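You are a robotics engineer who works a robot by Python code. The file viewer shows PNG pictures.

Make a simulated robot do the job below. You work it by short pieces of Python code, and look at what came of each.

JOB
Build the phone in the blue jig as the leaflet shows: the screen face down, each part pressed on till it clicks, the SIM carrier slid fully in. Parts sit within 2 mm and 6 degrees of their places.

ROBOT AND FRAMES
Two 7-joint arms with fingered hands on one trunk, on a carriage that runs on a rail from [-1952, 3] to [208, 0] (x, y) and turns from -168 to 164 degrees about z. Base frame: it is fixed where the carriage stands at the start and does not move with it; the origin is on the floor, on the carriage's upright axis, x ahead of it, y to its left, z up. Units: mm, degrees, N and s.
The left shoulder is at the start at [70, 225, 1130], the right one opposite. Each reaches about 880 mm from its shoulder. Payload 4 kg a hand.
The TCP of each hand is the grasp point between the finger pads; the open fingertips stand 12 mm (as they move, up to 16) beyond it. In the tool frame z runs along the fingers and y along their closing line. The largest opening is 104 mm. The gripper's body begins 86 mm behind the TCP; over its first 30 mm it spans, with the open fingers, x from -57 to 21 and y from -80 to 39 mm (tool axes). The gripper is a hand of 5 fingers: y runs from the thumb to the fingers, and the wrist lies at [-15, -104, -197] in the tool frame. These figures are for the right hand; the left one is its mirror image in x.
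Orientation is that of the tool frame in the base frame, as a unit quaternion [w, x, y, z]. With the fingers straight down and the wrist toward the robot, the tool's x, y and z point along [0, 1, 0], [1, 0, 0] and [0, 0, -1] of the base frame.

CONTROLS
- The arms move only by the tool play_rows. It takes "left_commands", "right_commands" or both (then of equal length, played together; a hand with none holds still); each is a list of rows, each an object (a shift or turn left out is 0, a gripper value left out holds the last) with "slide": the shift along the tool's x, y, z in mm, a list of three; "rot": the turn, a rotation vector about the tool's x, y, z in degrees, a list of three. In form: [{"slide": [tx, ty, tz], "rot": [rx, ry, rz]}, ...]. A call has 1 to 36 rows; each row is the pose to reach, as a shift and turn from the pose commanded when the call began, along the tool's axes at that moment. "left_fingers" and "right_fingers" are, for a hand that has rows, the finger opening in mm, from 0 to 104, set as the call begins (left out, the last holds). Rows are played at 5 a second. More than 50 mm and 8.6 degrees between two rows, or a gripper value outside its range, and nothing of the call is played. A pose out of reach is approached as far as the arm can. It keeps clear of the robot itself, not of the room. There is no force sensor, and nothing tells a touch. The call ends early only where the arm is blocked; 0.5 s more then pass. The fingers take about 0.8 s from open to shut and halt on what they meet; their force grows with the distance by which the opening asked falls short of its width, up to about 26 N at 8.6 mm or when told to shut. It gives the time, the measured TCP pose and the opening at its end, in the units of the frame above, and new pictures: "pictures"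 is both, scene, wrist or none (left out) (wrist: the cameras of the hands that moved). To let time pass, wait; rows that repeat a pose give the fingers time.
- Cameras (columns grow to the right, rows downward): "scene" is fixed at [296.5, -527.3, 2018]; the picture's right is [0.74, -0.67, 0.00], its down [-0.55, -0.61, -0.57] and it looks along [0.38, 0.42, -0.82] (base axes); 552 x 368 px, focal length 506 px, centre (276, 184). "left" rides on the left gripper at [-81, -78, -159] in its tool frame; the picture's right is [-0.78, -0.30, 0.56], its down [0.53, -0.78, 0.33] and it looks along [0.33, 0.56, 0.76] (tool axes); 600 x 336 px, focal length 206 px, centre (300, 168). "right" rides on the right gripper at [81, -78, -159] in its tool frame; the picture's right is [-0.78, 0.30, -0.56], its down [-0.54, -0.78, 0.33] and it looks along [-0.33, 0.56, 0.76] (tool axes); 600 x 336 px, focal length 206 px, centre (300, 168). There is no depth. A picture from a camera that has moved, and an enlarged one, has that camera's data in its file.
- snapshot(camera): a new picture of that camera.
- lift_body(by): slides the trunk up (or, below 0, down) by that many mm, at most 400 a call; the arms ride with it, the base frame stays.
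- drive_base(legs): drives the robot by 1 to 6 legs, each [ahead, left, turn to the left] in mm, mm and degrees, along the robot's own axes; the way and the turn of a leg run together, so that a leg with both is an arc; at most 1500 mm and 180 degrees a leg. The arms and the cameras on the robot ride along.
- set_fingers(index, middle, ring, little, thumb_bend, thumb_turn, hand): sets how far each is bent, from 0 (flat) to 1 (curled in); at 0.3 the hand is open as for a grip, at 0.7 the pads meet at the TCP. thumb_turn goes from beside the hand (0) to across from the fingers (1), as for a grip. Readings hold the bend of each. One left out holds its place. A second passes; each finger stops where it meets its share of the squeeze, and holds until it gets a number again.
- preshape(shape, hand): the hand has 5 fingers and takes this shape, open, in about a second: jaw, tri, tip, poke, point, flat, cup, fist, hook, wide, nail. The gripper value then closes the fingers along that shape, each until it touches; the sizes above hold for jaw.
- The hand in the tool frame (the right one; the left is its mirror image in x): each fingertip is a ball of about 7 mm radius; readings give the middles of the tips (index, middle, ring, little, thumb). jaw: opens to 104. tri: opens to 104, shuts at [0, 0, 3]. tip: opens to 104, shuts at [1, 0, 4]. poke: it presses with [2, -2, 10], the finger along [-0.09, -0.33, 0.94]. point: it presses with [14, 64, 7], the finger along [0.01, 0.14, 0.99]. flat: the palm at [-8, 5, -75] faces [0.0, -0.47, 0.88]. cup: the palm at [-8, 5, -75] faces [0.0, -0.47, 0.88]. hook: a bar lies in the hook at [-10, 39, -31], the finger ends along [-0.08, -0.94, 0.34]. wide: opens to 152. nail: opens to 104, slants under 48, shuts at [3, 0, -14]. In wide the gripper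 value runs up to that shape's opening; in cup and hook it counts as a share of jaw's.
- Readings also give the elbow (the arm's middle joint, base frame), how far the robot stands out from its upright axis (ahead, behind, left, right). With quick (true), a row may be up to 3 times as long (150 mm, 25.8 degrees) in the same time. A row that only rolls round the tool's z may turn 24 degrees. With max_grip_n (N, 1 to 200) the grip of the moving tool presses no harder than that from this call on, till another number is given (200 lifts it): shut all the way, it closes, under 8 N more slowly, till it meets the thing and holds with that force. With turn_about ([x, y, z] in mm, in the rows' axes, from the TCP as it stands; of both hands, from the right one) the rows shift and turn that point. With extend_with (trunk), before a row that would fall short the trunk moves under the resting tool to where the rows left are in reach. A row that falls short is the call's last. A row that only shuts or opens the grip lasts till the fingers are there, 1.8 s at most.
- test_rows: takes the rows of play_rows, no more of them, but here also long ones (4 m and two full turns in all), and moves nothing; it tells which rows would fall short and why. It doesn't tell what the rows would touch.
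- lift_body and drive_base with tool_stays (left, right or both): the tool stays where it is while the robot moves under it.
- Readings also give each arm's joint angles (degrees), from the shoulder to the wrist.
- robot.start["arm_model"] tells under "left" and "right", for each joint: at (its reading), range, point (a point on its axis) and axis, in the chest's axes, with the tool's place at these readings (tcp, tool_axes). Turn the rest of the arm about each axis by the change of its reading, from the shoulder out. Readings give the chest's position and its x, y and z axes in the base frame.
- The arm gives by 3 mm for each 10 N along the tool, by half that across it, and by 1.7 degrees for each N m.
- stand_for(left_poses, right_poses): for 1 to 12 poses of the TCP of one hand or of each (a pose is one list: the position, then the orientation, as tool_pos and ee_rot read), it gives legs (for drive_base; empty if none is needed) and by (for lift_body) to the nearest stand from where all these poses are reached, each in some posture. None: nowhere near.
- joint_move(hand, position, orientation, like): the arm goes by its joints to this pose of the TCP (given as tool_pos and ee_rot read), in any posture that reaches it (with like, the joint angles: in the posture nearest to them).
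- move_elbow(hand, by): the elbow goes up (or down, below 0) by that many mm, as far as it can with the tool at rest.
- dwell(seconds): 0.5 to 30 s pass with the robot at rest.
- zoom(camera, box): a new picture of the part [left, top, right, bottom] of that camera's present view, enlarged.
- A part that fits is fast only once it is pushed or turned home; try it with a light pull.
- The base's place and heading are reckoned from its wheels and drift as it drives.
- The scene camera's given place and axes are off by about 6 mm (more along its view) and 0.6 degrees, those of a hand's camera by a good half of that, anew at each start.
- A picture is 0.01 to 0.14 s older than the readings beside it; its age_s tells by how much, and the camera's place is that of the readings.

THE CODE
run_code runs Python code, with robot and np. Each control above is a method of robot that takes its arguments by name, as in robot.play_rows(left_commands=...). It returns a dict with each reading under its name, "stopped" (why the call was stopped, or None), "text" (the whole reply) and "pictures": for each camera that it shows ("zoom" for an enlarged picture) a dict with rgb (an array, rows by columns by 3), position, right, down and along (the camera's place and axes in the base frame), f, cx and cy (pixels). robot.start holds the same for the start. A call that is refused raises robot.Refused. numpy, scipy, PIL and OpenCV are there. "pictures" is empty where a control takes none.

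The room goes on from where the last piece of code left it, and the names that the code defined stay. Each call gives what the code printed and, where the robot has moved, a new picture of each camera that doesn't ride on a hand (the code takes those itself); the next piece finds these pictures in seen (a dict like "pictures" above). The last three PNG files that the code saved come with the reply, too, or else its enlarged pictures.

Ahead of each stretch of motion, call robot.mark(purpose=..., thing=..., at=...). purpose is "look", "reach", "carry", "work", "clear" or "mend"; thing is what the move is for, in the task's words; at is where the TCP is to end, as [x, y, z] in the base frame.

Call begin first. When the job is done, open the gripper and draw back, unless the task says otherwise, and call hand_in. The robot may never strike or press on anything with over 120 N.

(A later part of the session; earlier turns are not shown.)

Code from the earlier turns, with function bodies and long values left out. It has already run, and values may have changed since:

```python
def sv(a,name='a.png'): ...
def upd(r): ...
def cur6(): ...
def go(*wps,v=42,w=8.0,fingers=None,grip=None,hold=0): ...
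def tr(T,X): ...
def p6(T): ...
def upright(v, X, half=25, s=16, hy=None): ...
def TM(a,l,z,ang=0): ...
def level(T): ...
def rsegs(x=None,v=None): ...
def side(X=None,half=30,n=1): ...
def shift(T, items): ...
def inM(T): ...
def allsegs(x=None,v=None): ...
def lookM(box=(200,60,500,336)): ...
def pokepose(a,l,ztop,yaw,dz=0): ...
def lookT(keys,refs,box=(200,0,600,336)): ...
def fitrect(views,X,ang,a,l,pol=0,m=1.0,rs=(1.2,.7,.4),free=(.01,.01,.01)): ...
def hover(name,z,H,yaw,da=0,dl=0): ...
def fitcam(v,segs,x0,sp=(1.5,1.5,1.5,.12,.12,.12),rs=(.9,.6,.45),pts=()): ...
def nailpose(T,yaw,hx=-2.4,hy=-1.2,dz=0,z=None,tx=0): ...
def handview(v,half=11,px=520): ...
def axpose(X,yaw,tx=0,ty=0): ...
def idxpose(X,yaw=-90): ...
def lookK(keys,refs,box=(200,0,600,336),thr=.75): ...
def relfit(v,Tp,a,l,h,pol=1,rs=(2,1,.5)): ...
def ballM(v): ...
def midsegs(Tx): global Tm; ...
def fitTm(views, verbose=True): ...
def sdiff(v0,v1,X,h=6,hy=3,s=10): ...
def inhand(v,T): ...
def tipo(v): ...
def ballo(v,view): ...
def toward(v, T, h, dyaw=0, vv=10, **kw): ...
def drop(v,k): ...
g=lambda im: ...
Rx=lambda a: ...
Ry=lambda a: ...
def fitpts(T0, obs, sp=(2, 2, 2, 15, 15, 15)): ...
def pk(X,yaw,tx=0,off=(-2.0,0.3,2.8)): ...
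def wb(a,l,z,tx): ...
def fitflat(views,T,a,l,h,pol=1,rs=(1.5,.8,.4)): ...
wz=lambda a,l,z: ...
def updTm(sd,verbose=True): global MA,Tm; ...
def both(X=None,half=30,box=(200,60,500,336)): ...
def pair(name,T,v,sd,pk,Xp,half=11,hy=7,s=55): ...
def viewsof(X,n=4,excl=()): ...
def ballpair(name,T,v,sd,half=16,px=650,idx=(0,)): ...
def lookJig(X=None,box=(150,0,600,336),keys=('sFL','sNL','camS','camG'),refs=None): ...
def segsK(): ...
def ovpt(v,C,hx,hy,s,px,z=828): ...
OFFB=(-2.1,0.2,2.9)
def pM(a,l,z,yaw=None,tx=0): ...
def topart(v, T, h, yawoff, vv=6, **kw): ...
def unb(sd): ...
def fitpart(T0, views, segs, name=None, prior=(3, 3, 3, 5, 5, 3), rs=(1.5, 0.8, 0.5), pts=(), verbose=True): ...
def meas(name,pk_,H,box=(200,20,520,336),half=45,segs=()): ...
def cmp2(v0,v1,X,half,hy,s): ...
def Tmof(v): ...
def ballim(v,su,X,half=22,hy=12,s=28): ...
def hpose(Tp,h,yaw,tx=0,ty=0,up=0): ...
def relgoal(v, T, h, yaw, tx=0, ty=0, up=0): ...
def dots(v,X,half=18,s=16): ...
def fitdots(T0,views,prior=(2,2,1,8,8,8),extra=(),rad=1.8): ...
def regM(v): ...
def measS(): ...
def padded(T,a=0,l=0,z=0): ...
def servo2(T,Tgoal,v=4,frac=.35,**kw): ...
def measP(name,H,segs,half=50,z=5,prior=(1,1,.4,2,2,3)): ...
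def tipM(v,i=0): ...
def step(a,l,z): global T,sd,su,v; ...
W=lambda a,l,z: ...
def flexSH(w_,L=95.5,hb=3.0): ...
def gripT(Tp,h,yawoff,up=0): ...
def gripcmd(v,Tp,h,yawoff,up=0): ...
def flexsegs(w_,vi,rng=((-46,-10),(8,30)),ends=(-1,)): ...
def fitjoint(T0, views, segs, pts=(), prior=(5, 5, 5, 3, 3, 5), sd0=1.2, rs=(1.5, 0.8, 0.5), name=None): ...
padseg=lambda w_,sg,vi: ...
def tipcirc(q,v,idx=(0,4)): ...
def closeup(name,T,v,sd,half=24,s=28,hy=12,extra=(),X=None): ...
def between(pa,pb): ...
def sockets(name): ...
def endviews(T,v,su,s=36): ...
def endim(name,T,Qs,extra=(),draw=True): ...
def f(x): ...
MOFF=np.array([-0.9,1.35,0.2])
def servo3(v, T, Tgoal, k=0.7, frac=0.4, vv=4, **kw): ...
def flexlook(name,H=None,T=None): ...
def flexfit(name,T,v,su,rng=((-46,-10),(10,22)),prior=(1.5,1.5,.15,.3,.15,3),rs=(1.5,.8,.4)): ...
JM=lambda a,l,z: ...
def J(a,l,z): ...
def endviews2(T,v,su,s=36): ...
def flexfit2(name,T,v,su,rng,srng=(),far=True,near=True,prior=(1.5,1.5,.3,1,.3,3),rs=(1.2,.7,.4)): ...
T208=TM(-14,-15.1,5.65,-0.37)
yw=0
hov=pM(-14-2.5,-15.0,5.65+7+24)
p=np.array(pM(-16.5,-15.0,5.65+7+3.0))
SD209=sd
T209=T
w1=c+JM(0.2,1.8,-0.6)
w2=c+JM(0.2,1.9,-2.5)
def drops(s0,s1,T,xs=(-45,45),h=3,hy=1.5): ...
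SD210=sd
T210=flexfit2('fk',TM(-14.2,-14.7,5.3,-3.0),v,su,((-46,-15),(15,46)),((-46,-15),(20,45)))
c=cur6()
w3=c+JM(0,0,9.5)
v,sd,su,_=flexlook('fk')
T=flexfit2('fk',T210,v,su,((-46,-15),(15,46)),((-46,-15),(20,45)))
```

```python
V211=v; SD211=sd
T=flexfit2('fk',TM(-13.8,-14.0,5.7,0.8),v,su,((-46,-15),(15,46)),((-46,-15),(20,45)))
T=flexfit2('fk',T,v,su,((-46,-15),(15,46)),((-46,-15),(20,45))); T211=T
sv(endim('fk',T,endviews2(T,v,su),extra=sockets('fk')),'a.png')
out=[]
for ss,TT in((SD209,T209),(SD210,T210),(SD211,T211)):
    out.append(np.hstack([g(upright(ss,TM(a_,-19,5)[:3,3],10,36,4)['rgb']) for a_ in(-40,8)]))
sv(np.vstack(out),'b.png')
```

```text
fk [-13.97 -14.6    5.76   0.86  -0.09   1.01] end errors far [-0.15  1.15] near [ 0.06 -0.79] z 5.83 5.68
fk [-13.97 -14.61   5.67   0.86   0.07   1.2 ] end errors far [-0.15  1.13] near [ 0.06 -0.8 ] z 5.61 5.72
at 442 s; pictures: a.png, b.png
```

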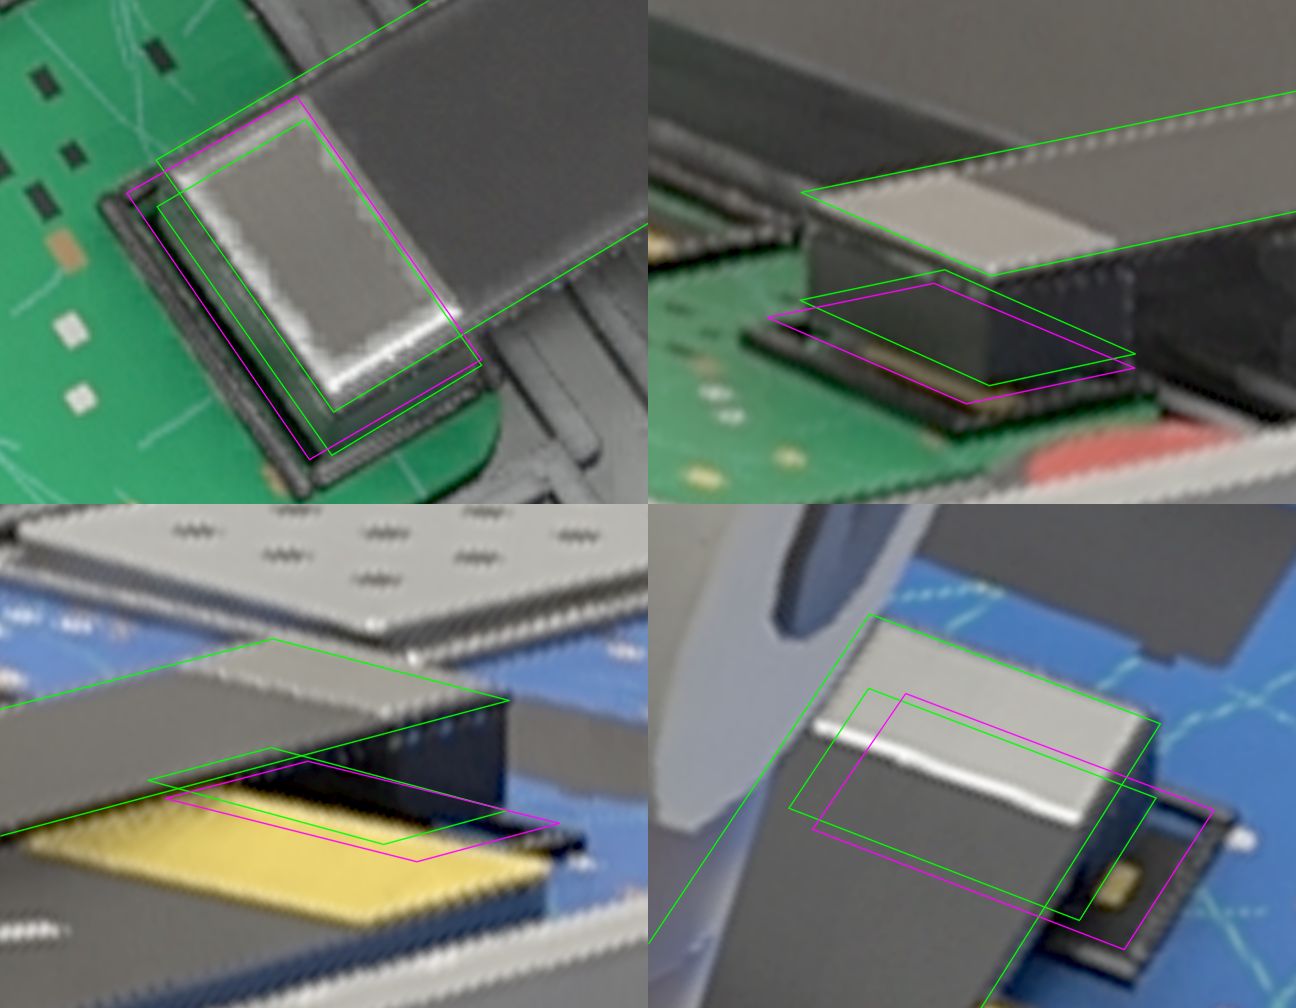

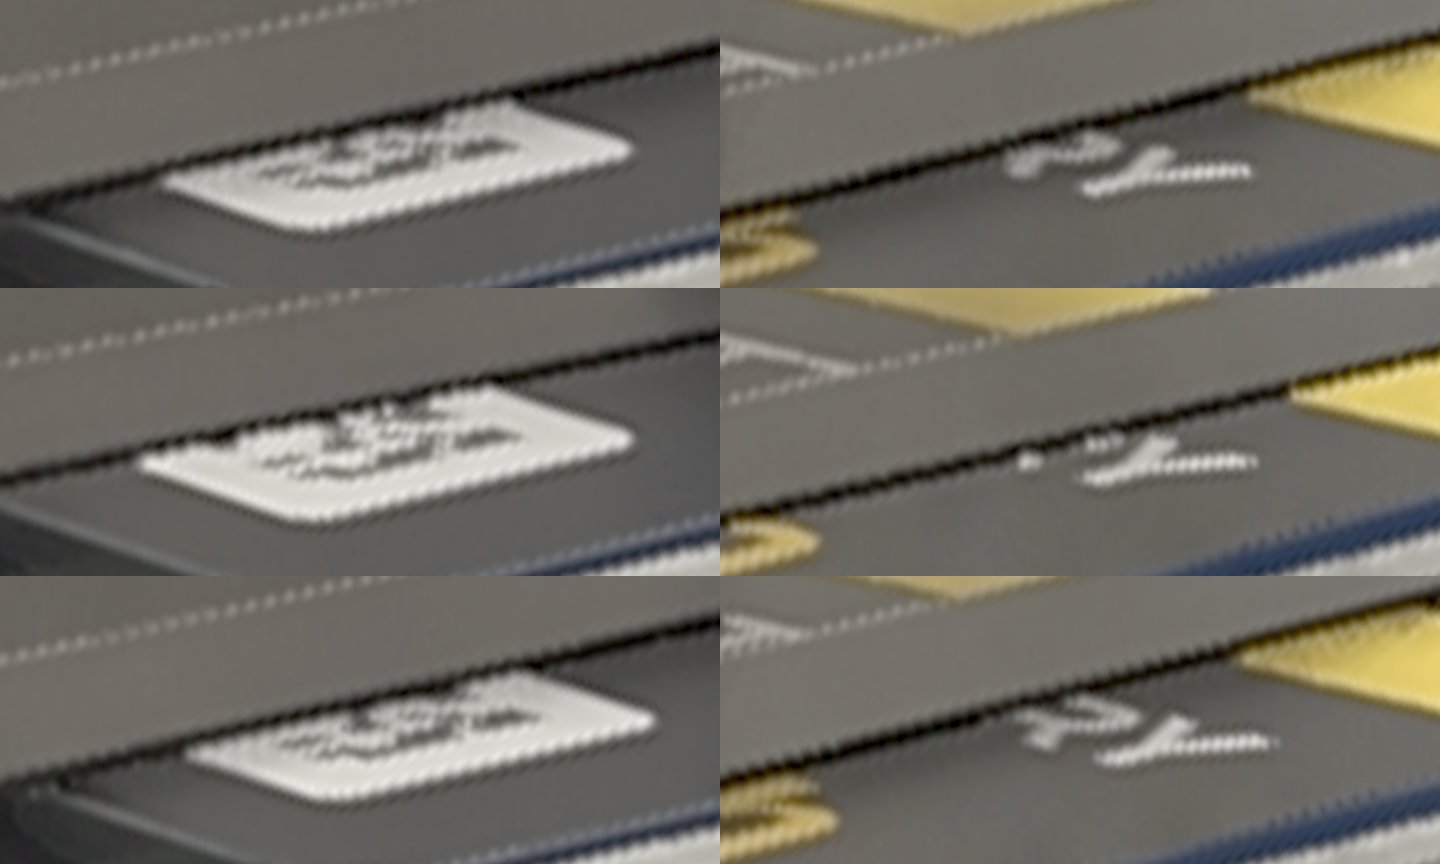

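```python
c=cur6(); w1=c+JM(2,-1.0,10); w1[3]=8
robot.mark(purpose='mend',thing='black flex cable',at=list(w1[:3]))
go(list(w1),v=8)
upd(robot.preshape(shape='tip',hand='left'))
c=cur6(); w2=c+JM(0,0,-5)
go(list(w2),v=1.5,fingers=32,grip=26,hold=2)
v,sd,su,_=flexlook('fk')
print(v['tips'],[tipM(v,i) for i in (0,4)])
sv(closeup('fk',T211,v,su,half=36,s=19,hy=16),'b.png')
```

```text
t 442.9 at [ 875.2 -241.1  879.1] err [0.4  0.52 1.33] rot err [-0.24 -0.1   0.19] w 0.2
t 446.4 at [ 873.9 -241.3  873.1] err [-0.89  0.33  0.33] rot err [-0.24 -0.1   0.03] w 32.4
side reg 7 [-0.7  -0.34  0.13 -0.09  0.11 -0.09]
phone shift [0.79 0.71 0.05] n 8 rms 0.03
regM pts 25 inl 204 dp [ 0.69 -0.41 -0.01  0.09  0.14 -0.05] true [ 874.59 -241.71  873.09] -cmd [-0.2  -0.08  0.32]
[[ -0.1  22.    3.5]
 [  9.4  -3.8 -47. ]
 [ 25.2  -7.5 -55. ]
 [ 36.3  -8.  -61.9]
 [ -0.6 -23.7   3.4]] [array([  7.59, -13.86,  20.19]), array([-38.11, -13.95,  20.25])]
at 446 s; pictures: scene, b.png
```

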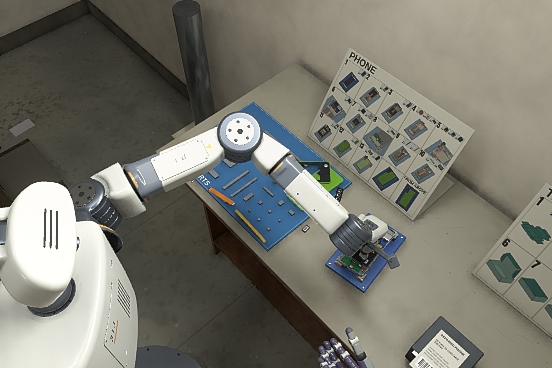

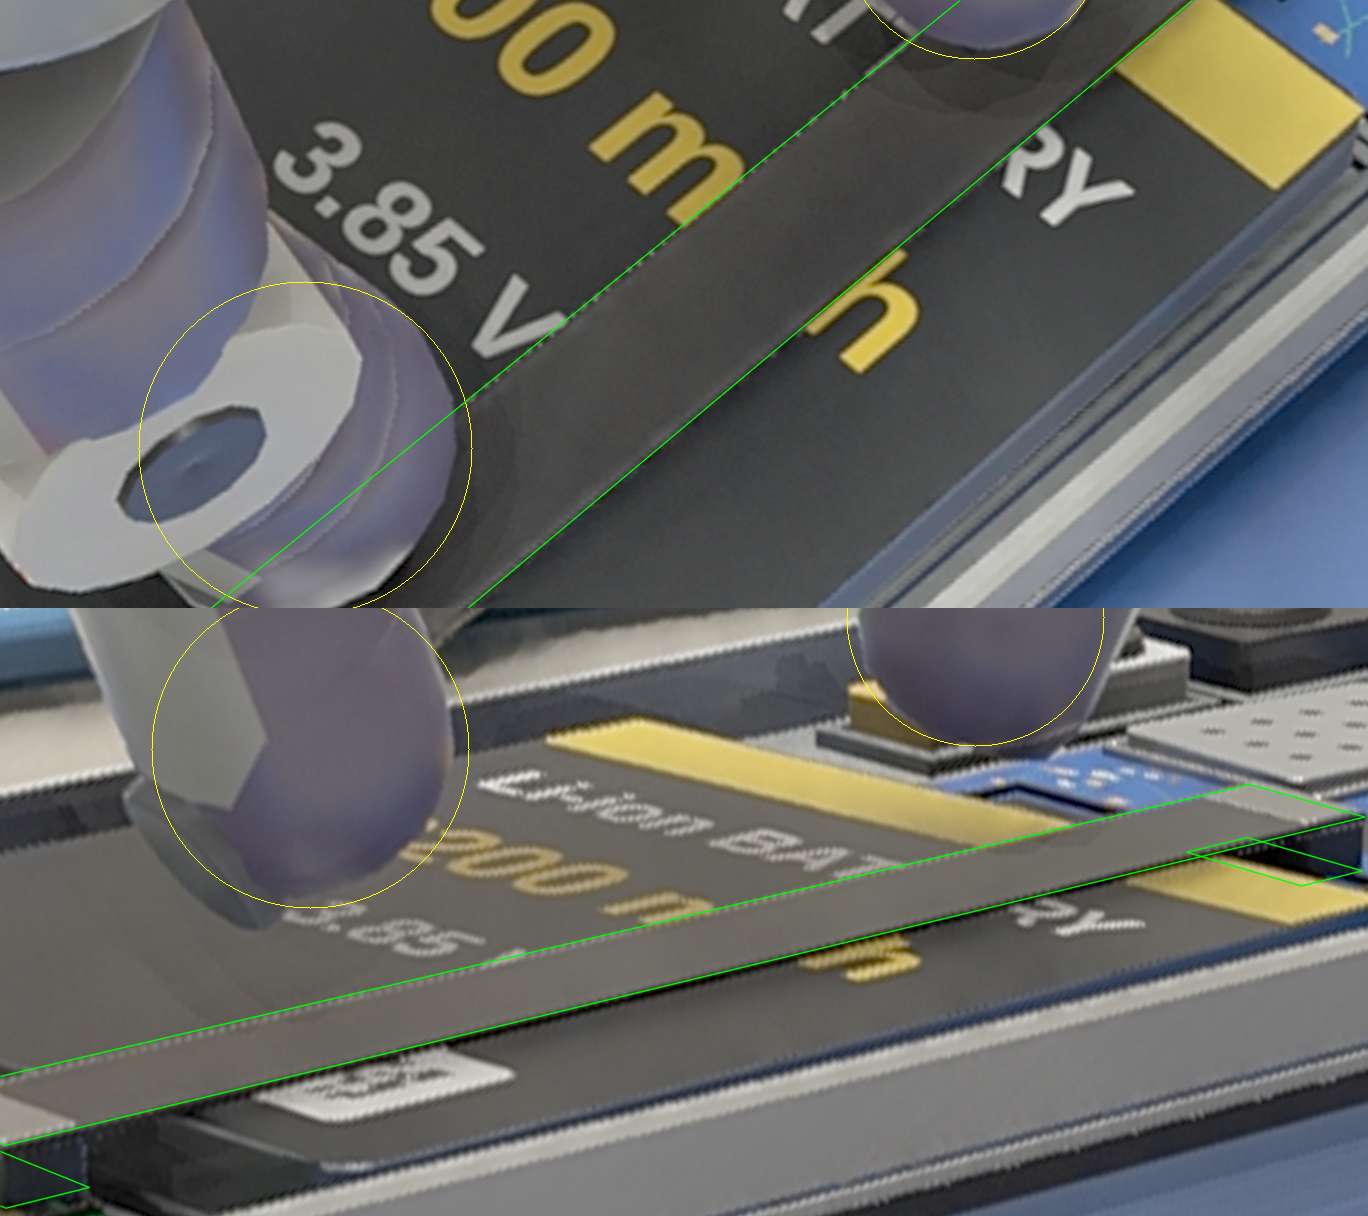

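```python
V212=v; SD212=sd
c=cur6(); w1=c+JM(0.8,-0.8,-3); w2=c+JM(0.8,-0.8,-7.2)
robot.mark(purpose='work',thing='black flex cable',at=list(w2[:3]))
go(list(w1),list(w2),v=2,hold=1)
v,sd,su,_=flexlook('fk')
print(v['tips'][[0,4]],[tipM(v,i) for i in (0,4)])
print(drops(SD212,sd,T211))
T=flexfit2('fk',T211,v,su,((-46,-35),(-15,15),(32,46)),((-46,-35),(-15,10),(30,45)))
sv(endim('fk',T,endviews2(T,v,su),extra=sockets('fk')),'a.png')
sv(closeup('fk',T,v,su,half=36,s=19,hy=16),'b.png')
```

```text
t 447.7 at [ 876.4 -241.7  867.3] err [0.71 0.61 1.73] rot err [-0.15 -0.17  0.03] w 32.5
side reg 7 [-1.24 -0.28  0.4  -0.09  0.07 -0.11]
phone shift [0.86 0.73 0.03] n 6 rms 0.04
regM pts 16 inl 143 dp [1.29 3.01 0.97 0.01 0.02 0.06] true [ 875.92 -241.63  866.86] -cmd [0.23 0.68 1.3 ]
[[ -0.1  22.    3.5]
 [ -0.6 -23.7   3.4]] [array([  8.86, -13.99,  13.98]), array([-36.84, -14.11,  14.02])]
[array([0.22, 0.31, 0.99]), array([-0.02,  0.47,  0.93])]
fk [-13.89 -14.76   5.5    1.11  -0.01   2.23] end errors far [-0.07  1.19] near [ 0.14 -1.15] z 5.51 5.49
at 448 s; pictures: scene, a.png, b.png
```

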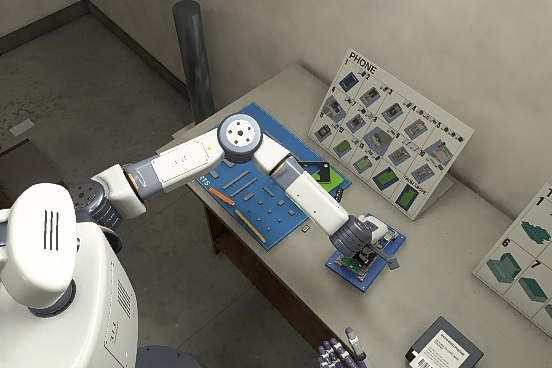

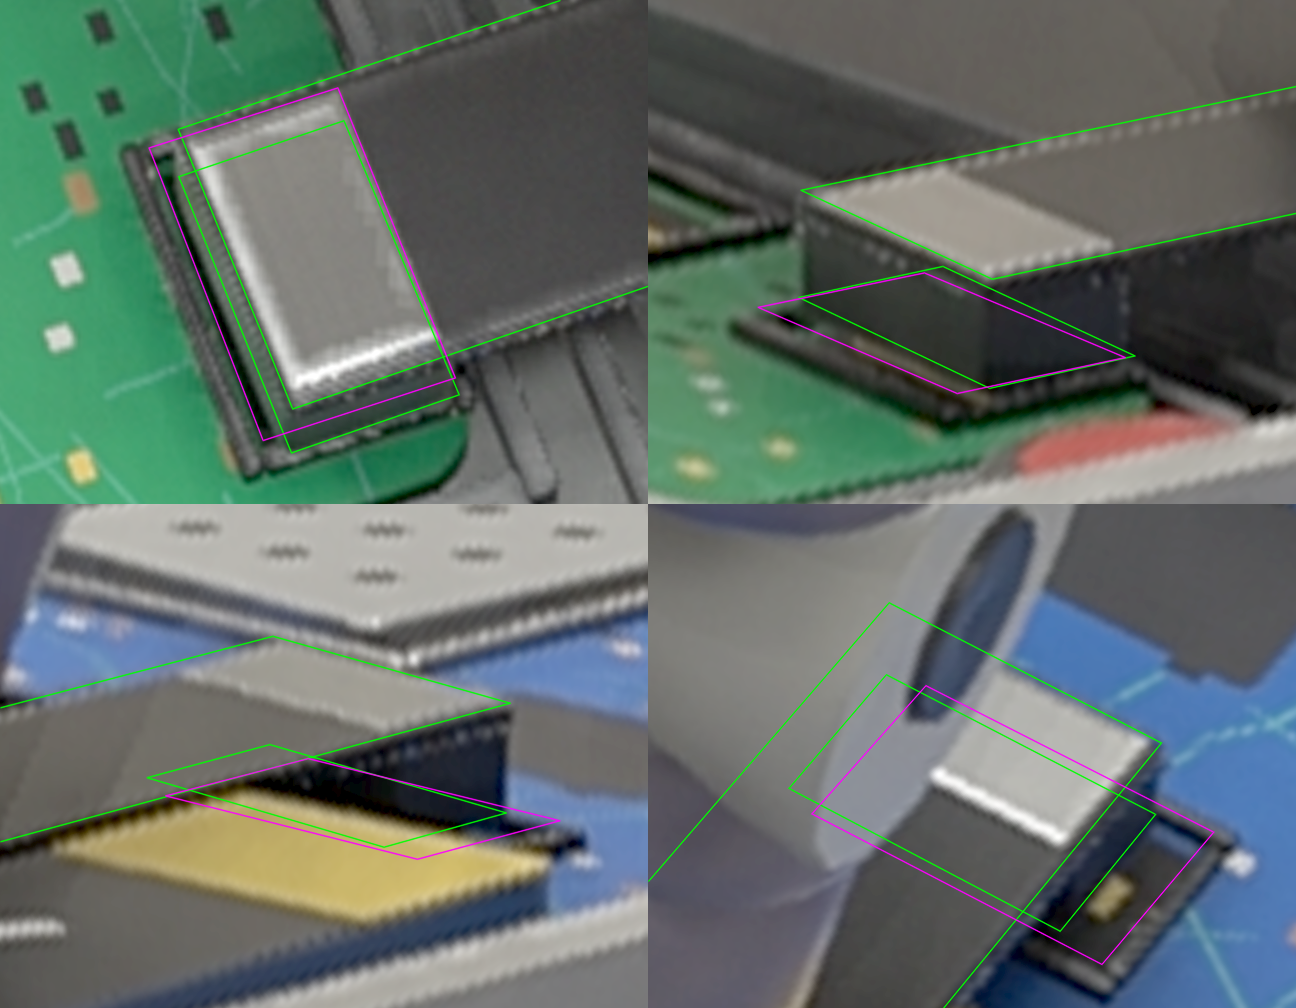

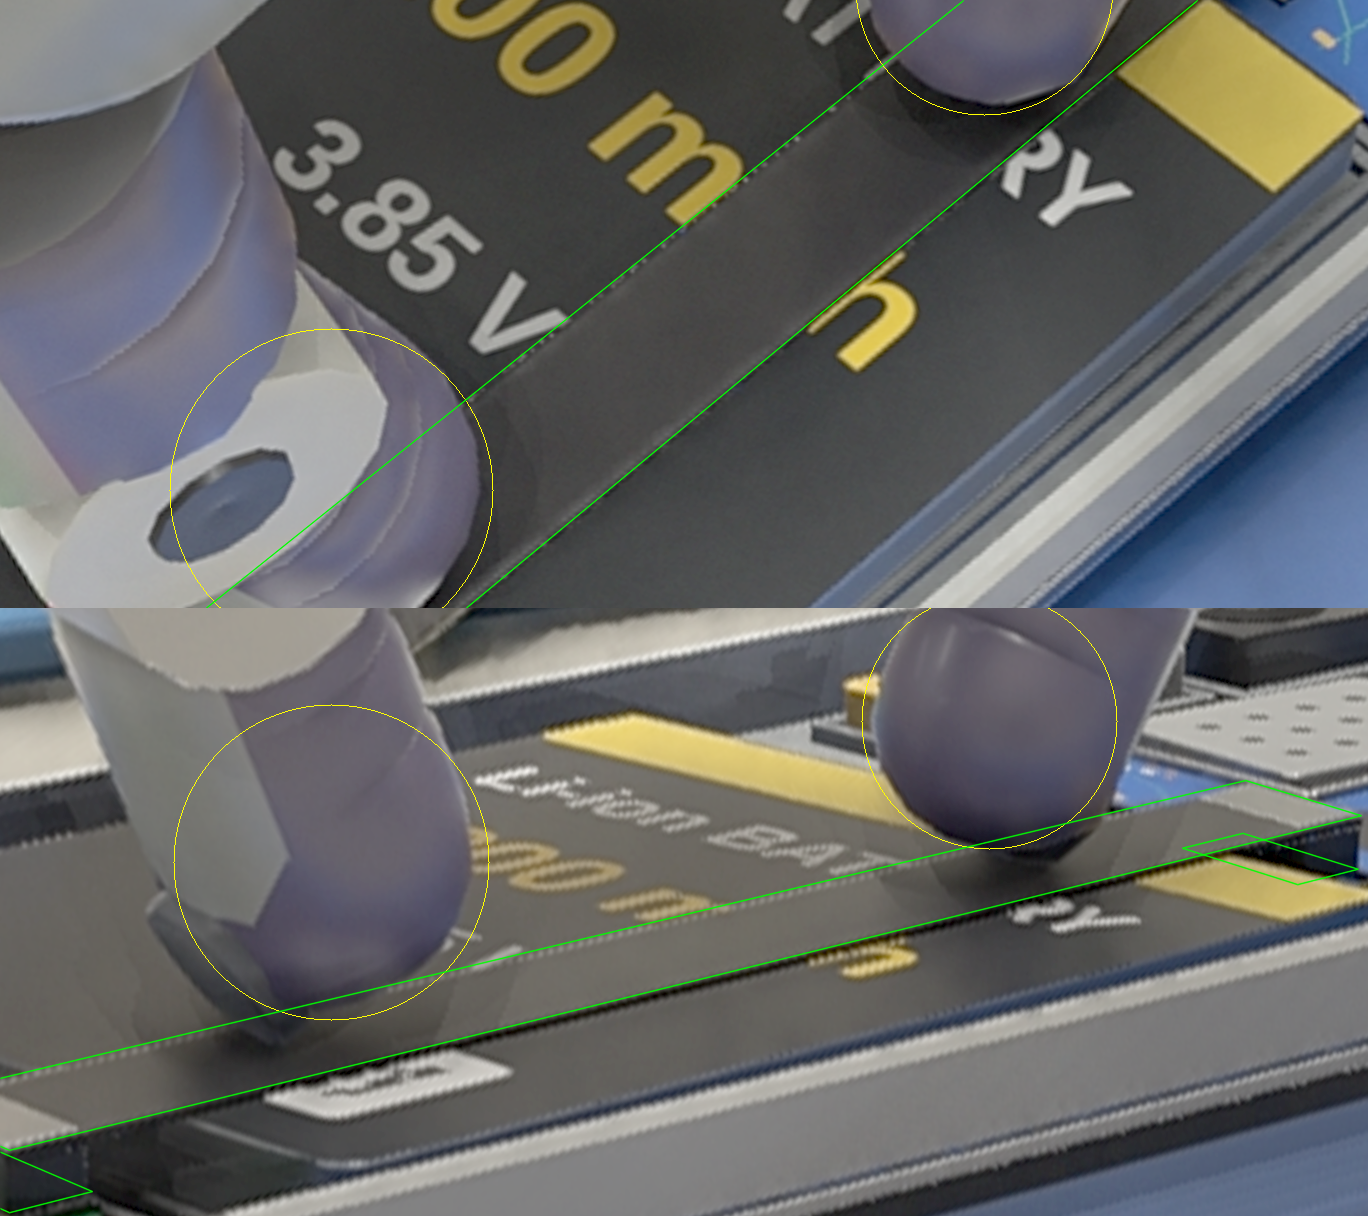

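```python
V213=v; SD213=sd; T213=T
c=cur6(); w2=c+JM(0,0,0.3); w2[3]-=1.5
go(list(w2),v=2,w=.75,hold=1)
v,sd,su,_=flexlook('fk')
print([tipM(v,i) for i in (0,4)])
print(drops(SD213,sd,T211))
T=flexfit2('fk',TM(-13.9,-14.75,5.5,0.2),v,su,((-46,-35),(-15,15),(32,46)),((-46,-35),(-15,10),(30,45)))
sv(endim('fk',T,endviews2(T,v,su),extra=sockets('fk')),'a.png')
```

```text
t 448.8 at [ 876.7 -241.2  867.4] err [1.01 1.11 1.53] rot err [-0.16 -0.01 -0.01] w 33.2
side reg 7 [-1.12 -0.26  0.21 -0.07  0.09 -0.1 ]
phone shift [0.83 0.7  0.04] n 6 rms 0.05
regM pts 21 inl 173 dp [ 2.22  1.81 -0.53  0.05  0.08 -0.06] true [ 876.15 -241.18  866.83] -cmd [0.46 1.13 0.96]
[array([  9.16, -14.16,  13.93]), array([-36.53, -13.  ,  14.  ])]
[array([-1.1 , -0.49,  0.97]), array([0.35, 0.09, 0.93])]
fk [-13.88 -14.19   5.41  -0.72   0.05   1.12] end errors far [-0.05  0.31] near [0.15 0.86] z 5.37 5.44
at 449 s; pictures: scene, a.png
```

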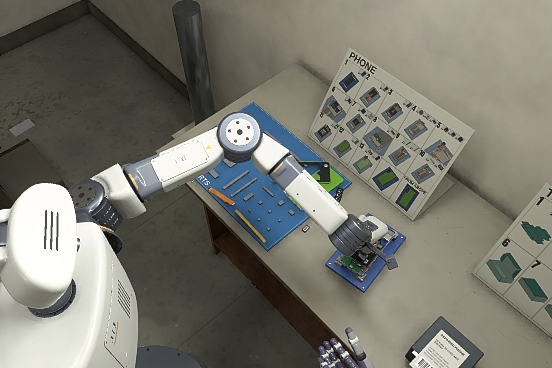

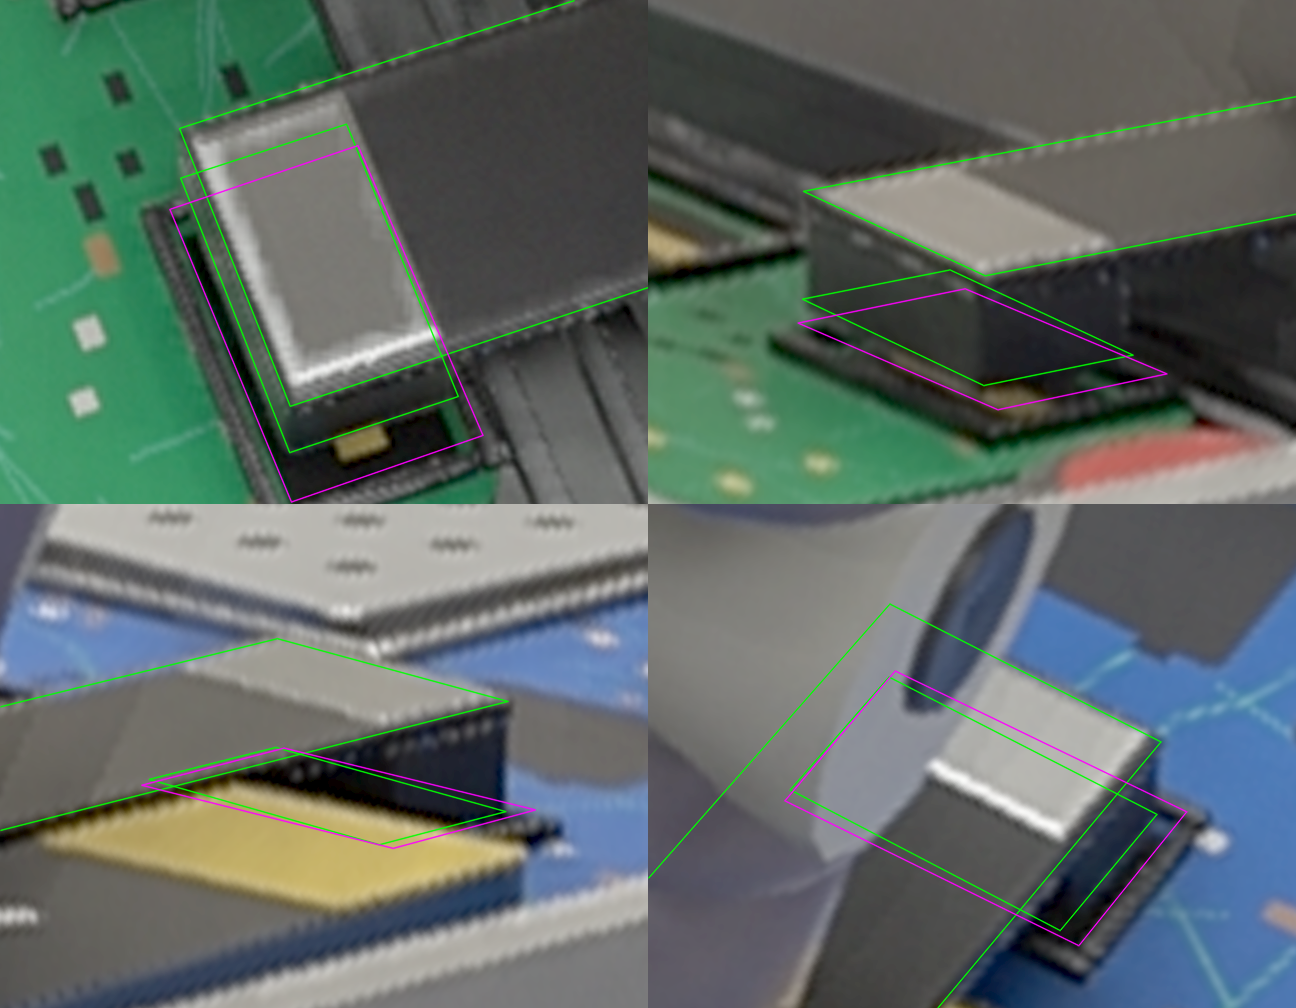

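```python
V214=v; SD214=sd; T214=T
c=cur6(); w2=c+JM(0,-0.75,0); w2[3]+=0.15
go(list(w2),v=.5,hold=1)
v,sd,su,_=flexlook('fk')
print([tipM(v,i) for i in (0,4)])
print(drops(SD214,sd,T214))
T=flexfit2('fk',TM(-13.9,-14.6,5.4,-0.4),v,su,((-46,-35),(-15,15),(32,46)),((-46,-35),(-15,10),(30,45)))
sv(endim('fk',T,endviews2(T,v,su),extra=sockets('fk')),'a.png')
```

```text
t 450.1 at [ 876.7 -242.   867.2] err [0.9  1.05 1.33] rot err [-0.08 -0.09 -0.16] w 32.8
side reg 7 [-1.25 -0.25  0.29 -0.09  0.08 -0.11]
phone shift [0.76 0.62 0.08] n 6 rms 0.05
regM pts 18 inl 160 dp [-0.79 -0.05 -0.22  0.07  0.03 -0.09] true [ 875.91 -242.05  866.98] -cmd [0.11 1.   1.11]
[array([  8.86, -14.91,  14.13]), array([-36.43, -13.84,  14.39])]
[array([0.32, 0.16, 0.97]), array([0.01, 0.14, 0.96])]
fk [-13.64 -14.36   5.35  -0.72  -0.     0.63] end errors far [0.18 0.14] near [0.39 0.69] z 5.35 5.35
at 450 s; pictures: scene, a.png
```

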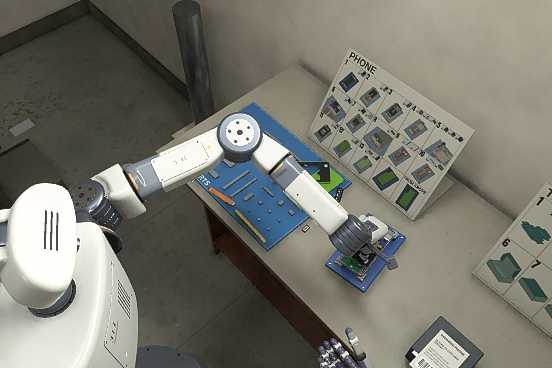

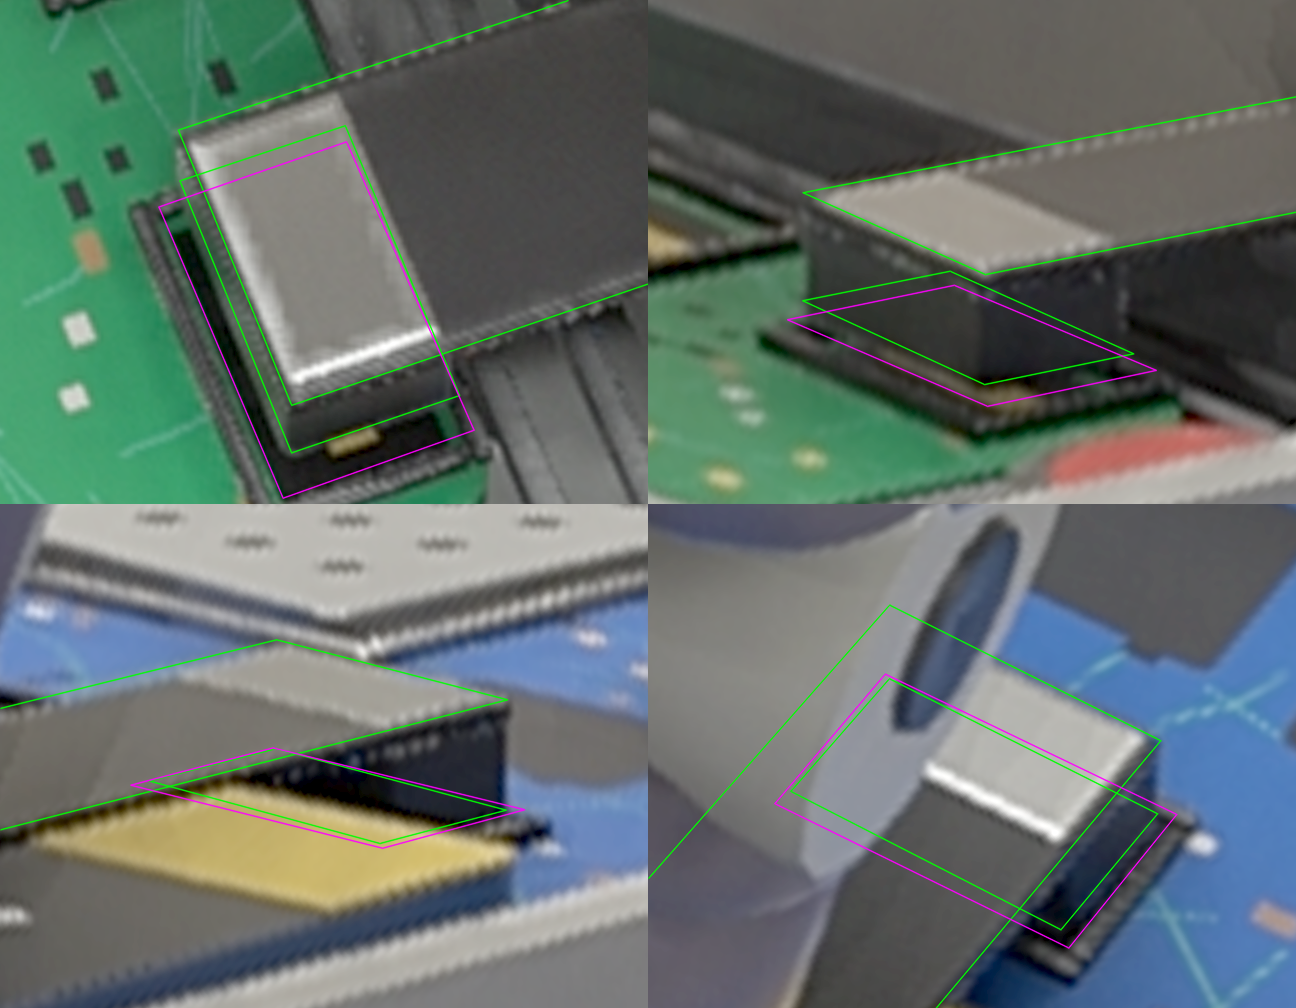

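```python
V215=v; SD215=sd; T215=T
c=cur6(); w2=c+JM(-0.35,-0.55,0); w2[3]+=0.4
go(list(w2),v=.5,hold=1)
v,sd,su,_=flexlook('fk')
print([tipM(v,i) for i in (0,4)])
print(drops(SD215,sd,T215))
T=flexfit2('fk',TM(-13.9,-14.7,5.35,-0.4),v,su,((-46,-35),(-15,15),(32,46)),((-46,-35),(-15,10),(30,45)))
sv(endim('fk',T,endviews2(T,v,su),extra=sockets('fk')),'a.png')
```

```text
t 450.9 at [ 874.7 -245.3  867.2] err [-0.84 -1.65  1.33] rot err [-0.08 -0.09 -0.16] w 30.6
side reg 7 [-1.23 -0.14  0.43 -0.09  0.08 -0.11]
phone shift [0.54 0.25 0.02] n 6 rms 0.05
regM pts 21 inl 181 dp [ 1.14  1.99 -0.09  0.01  0.08 -0.01] true [ 875.84 -243.31  867.11] -cmd [0.31 0.34 1.24]
[array([ 11.05, -15.84,  13.04]), array([-36.93, -14.32,  14.74])]
[array([0.12, 0.18, 0.99]), array([0.13, 0.13, 0.98])]
fk [-13.56 -14.42   5.34  -0.47   0.04   0.68] end errors far [0.27 0.27] near [0.47 0.43] z 5.31 5.37
at 451 s; pictures: scene, a.png
```

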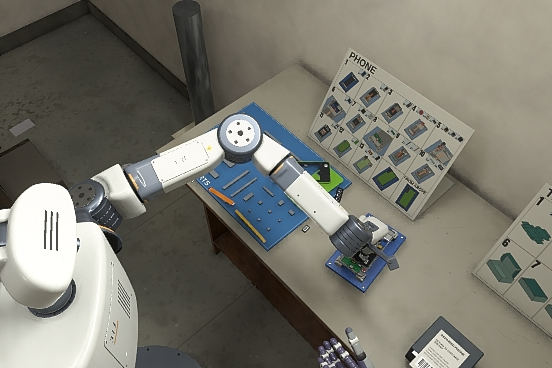

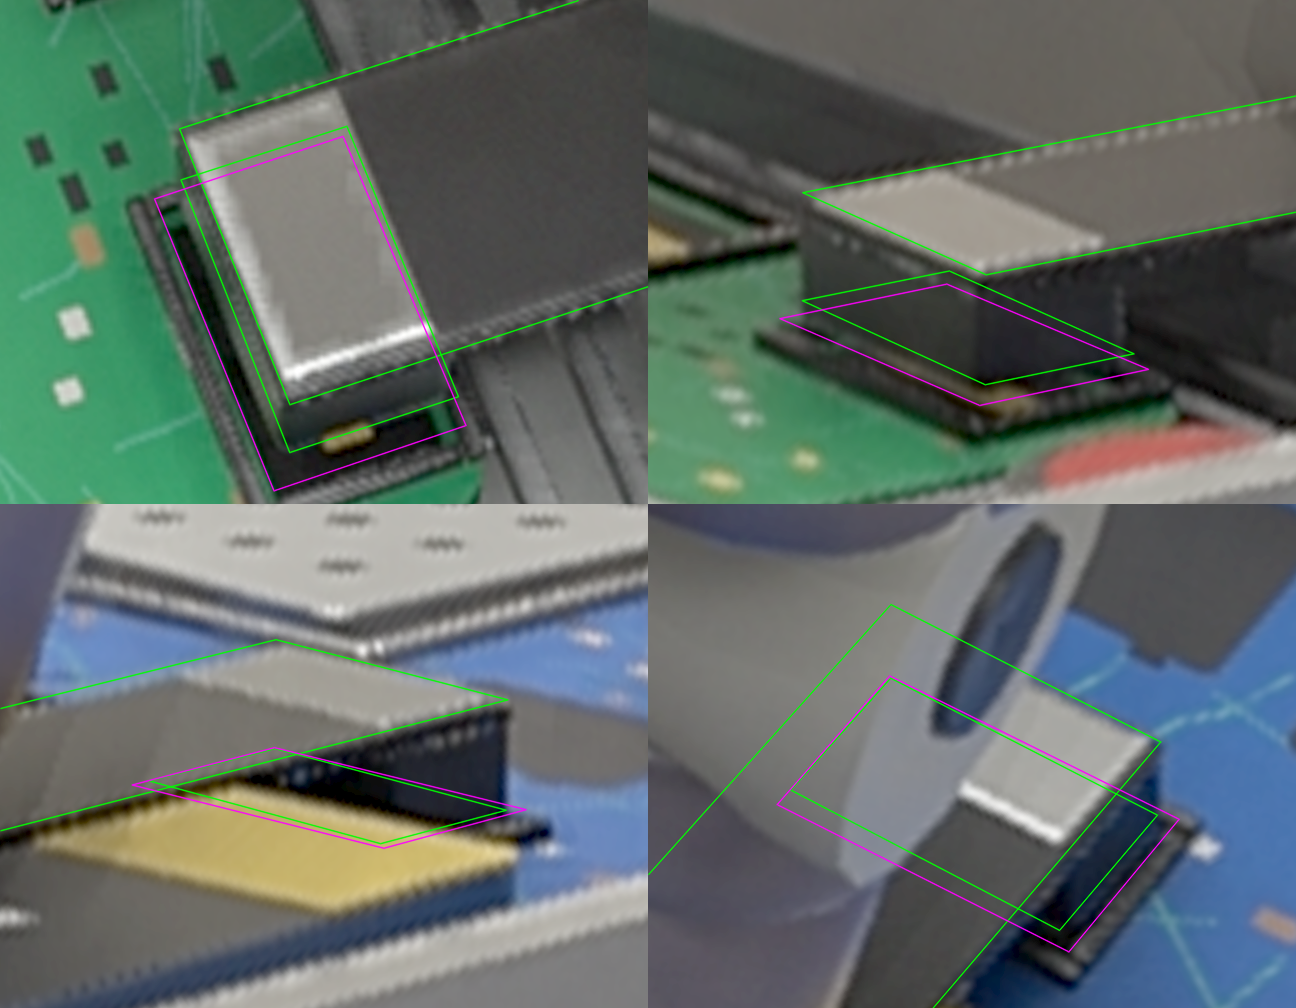

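```python
V216=v; SD216=sd; T216=T
c=cur6(); w2=c+JM(-0.2,-0.2,-7.5)
robot.mark(purpose='work',thing='black flex cable',at=list(w2[:3]))
go(list(w2),v=2,hold=2)
v,sd,su,_=flexlook('fk')
print([tipM(v,i) for i in (0,4)])
print(drops(SD216,sd,T216))
T=flexfit2('fk',TM(-13.6,-14.5,5.1,-0.4),v,su,((-46,-35),(-15,15),(32,46)),((-46,-35),(-15,10),(30,45)))
sv(endim('fk',T,endviews2(T,v,su),extra=sockets('fk')),'a.png')
sv(closeup('fk',T,v,su,half=36,s=19,hy=16),'b.png')
```

```text
t 452.8 at [ 874.7 -242.8  865.9] err [-0.65  1.08  7.53] rot err [-0.41  0.06 -0.24] w 32.7
side reg 7 [-2.37  0.43  1.06 -0.1   0.   -0.12]
phone shift [0.8  0.19 0.18] n 6 rms 0.05
regM pts 20 inl 170 dp [ 1.04 -1.64  0.37 -0.03  0.07 -0.03] true [ 875.74 -244.44  866.27] -cmd [ 0.39 -0.56  7.9 ]
[array([  8.6 , -16.02,  13.83]), array([-35.86, -13.89,  13.77])]
[array([0.35, 0.14, 0.99]), array([ 0.1 , -0.04,  0.98])]
fk [-13.6  -14.44   5.26  -0.47   0.     0.37] end errors far [0.23 0.26] near [0.43 0.41] z 5.25 5.26
at 453 s; pictures: scene, a.png, b.png
```

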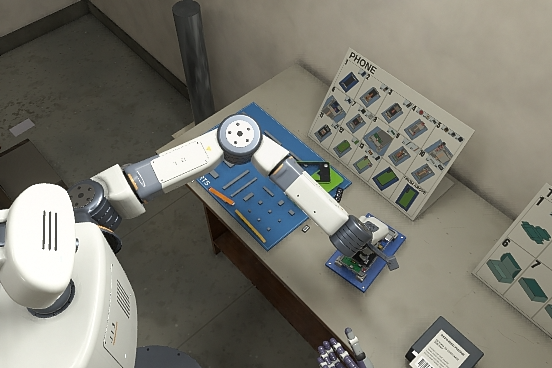

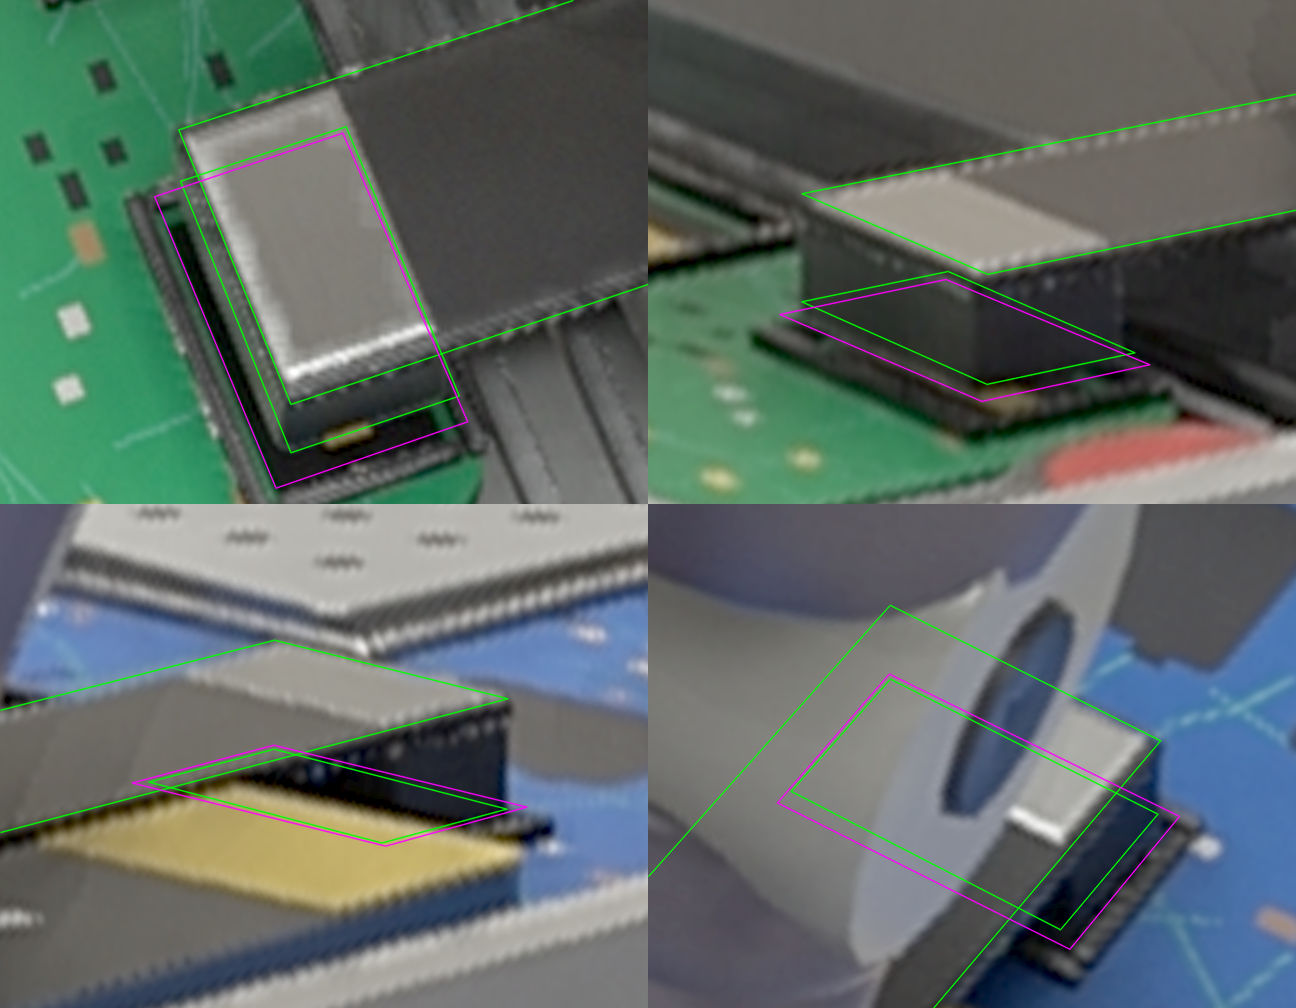

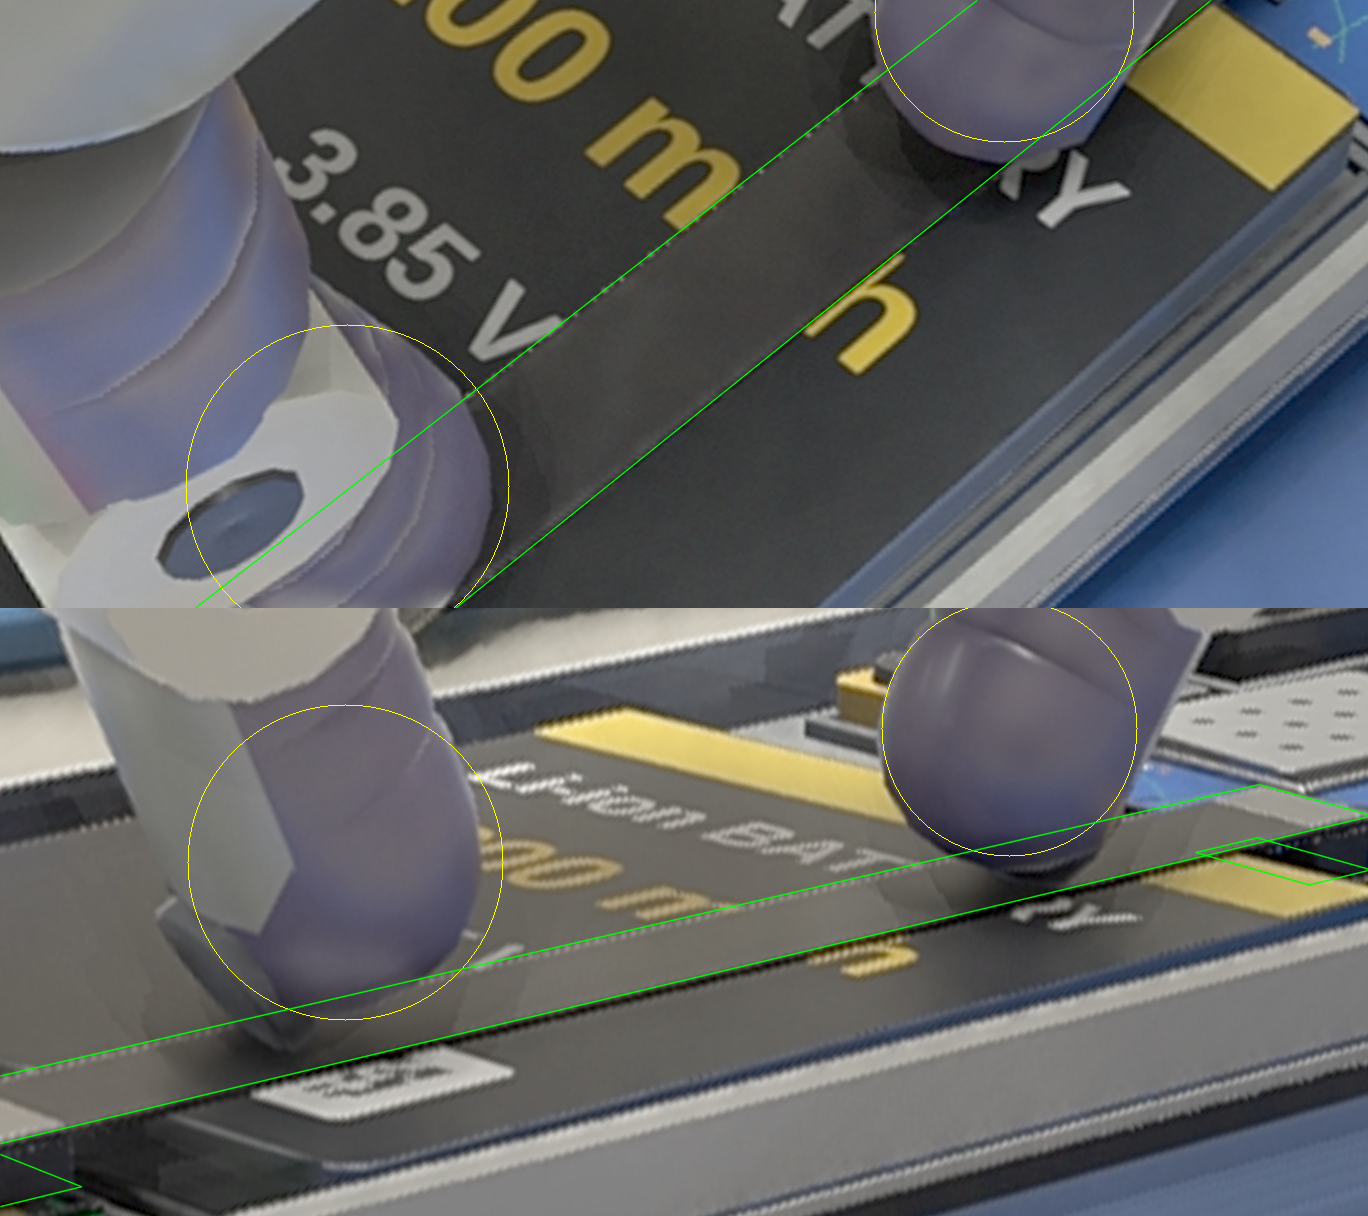

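```python
V217=v; SD217=sd; T217=T
c=cur6(); w2=c+JM(0.2,0.2,10.5)
robot.mark(purpose='clear',thing='black flex cable',at=list(w2[:3]))
go(list(w2),v=3,hold=1)
v,sd,su,_=flexlook('fk')
print([tipM(v,i) for i in (0,4)])
print(drops(SD217,sd,T217))
T=flexfit2('fk',T217,v,su,((-46,-35),(-15,15),(32,46)),((-46,-35),(-15,10),(30,45)))
sv(endim('fk',T,endviews2(T,v,su),extra=sockets('fk')),'a.png')
out=[]
for ss in (SD209,SD210,SD217,sd):
    out.append(np.hstack([g(upright(ss,TM(a_,-19,5)[:3,3],10,36,3.5)['rgb']) for a_ in(-45,-10)]))
sv(np.vstack(out),'b.png')
```

```text
t 454.6 at [ 875.5 -242.5  868.1] err [-0.04  1.14 -0.77] rot err [-0.15 -0.17 -0.16] w 34.4
side reg 7 [-0.95 -0.29  0.31 -0.09  0.09 -0.12]
phone shift [0.75 0.24 0.08] n 6 rms 0.04
regM pts 22 inl 182 dp [-0.38 -0.23  0.2   0.11  0.21 -0.03] true [ 875.12 -242.73  868.3 ] -cmd [-0.42  0.91 -0.57]
[array([ 10.39, -14.87,  14.72]), array([-39.08, -13.15,  16.15])]
[array([-0.26, -0.49,  0.99]), array([ 0.45, -0.36,  0.88])]
fk [-13.72 -14.5    5.75  -0.95  -0.11   1.07] end errors far [ 0.11 -0.18] near [0.32 0.73] z 5.84 5.66
at 455 s; pictures: scene, a.png, b.png
```

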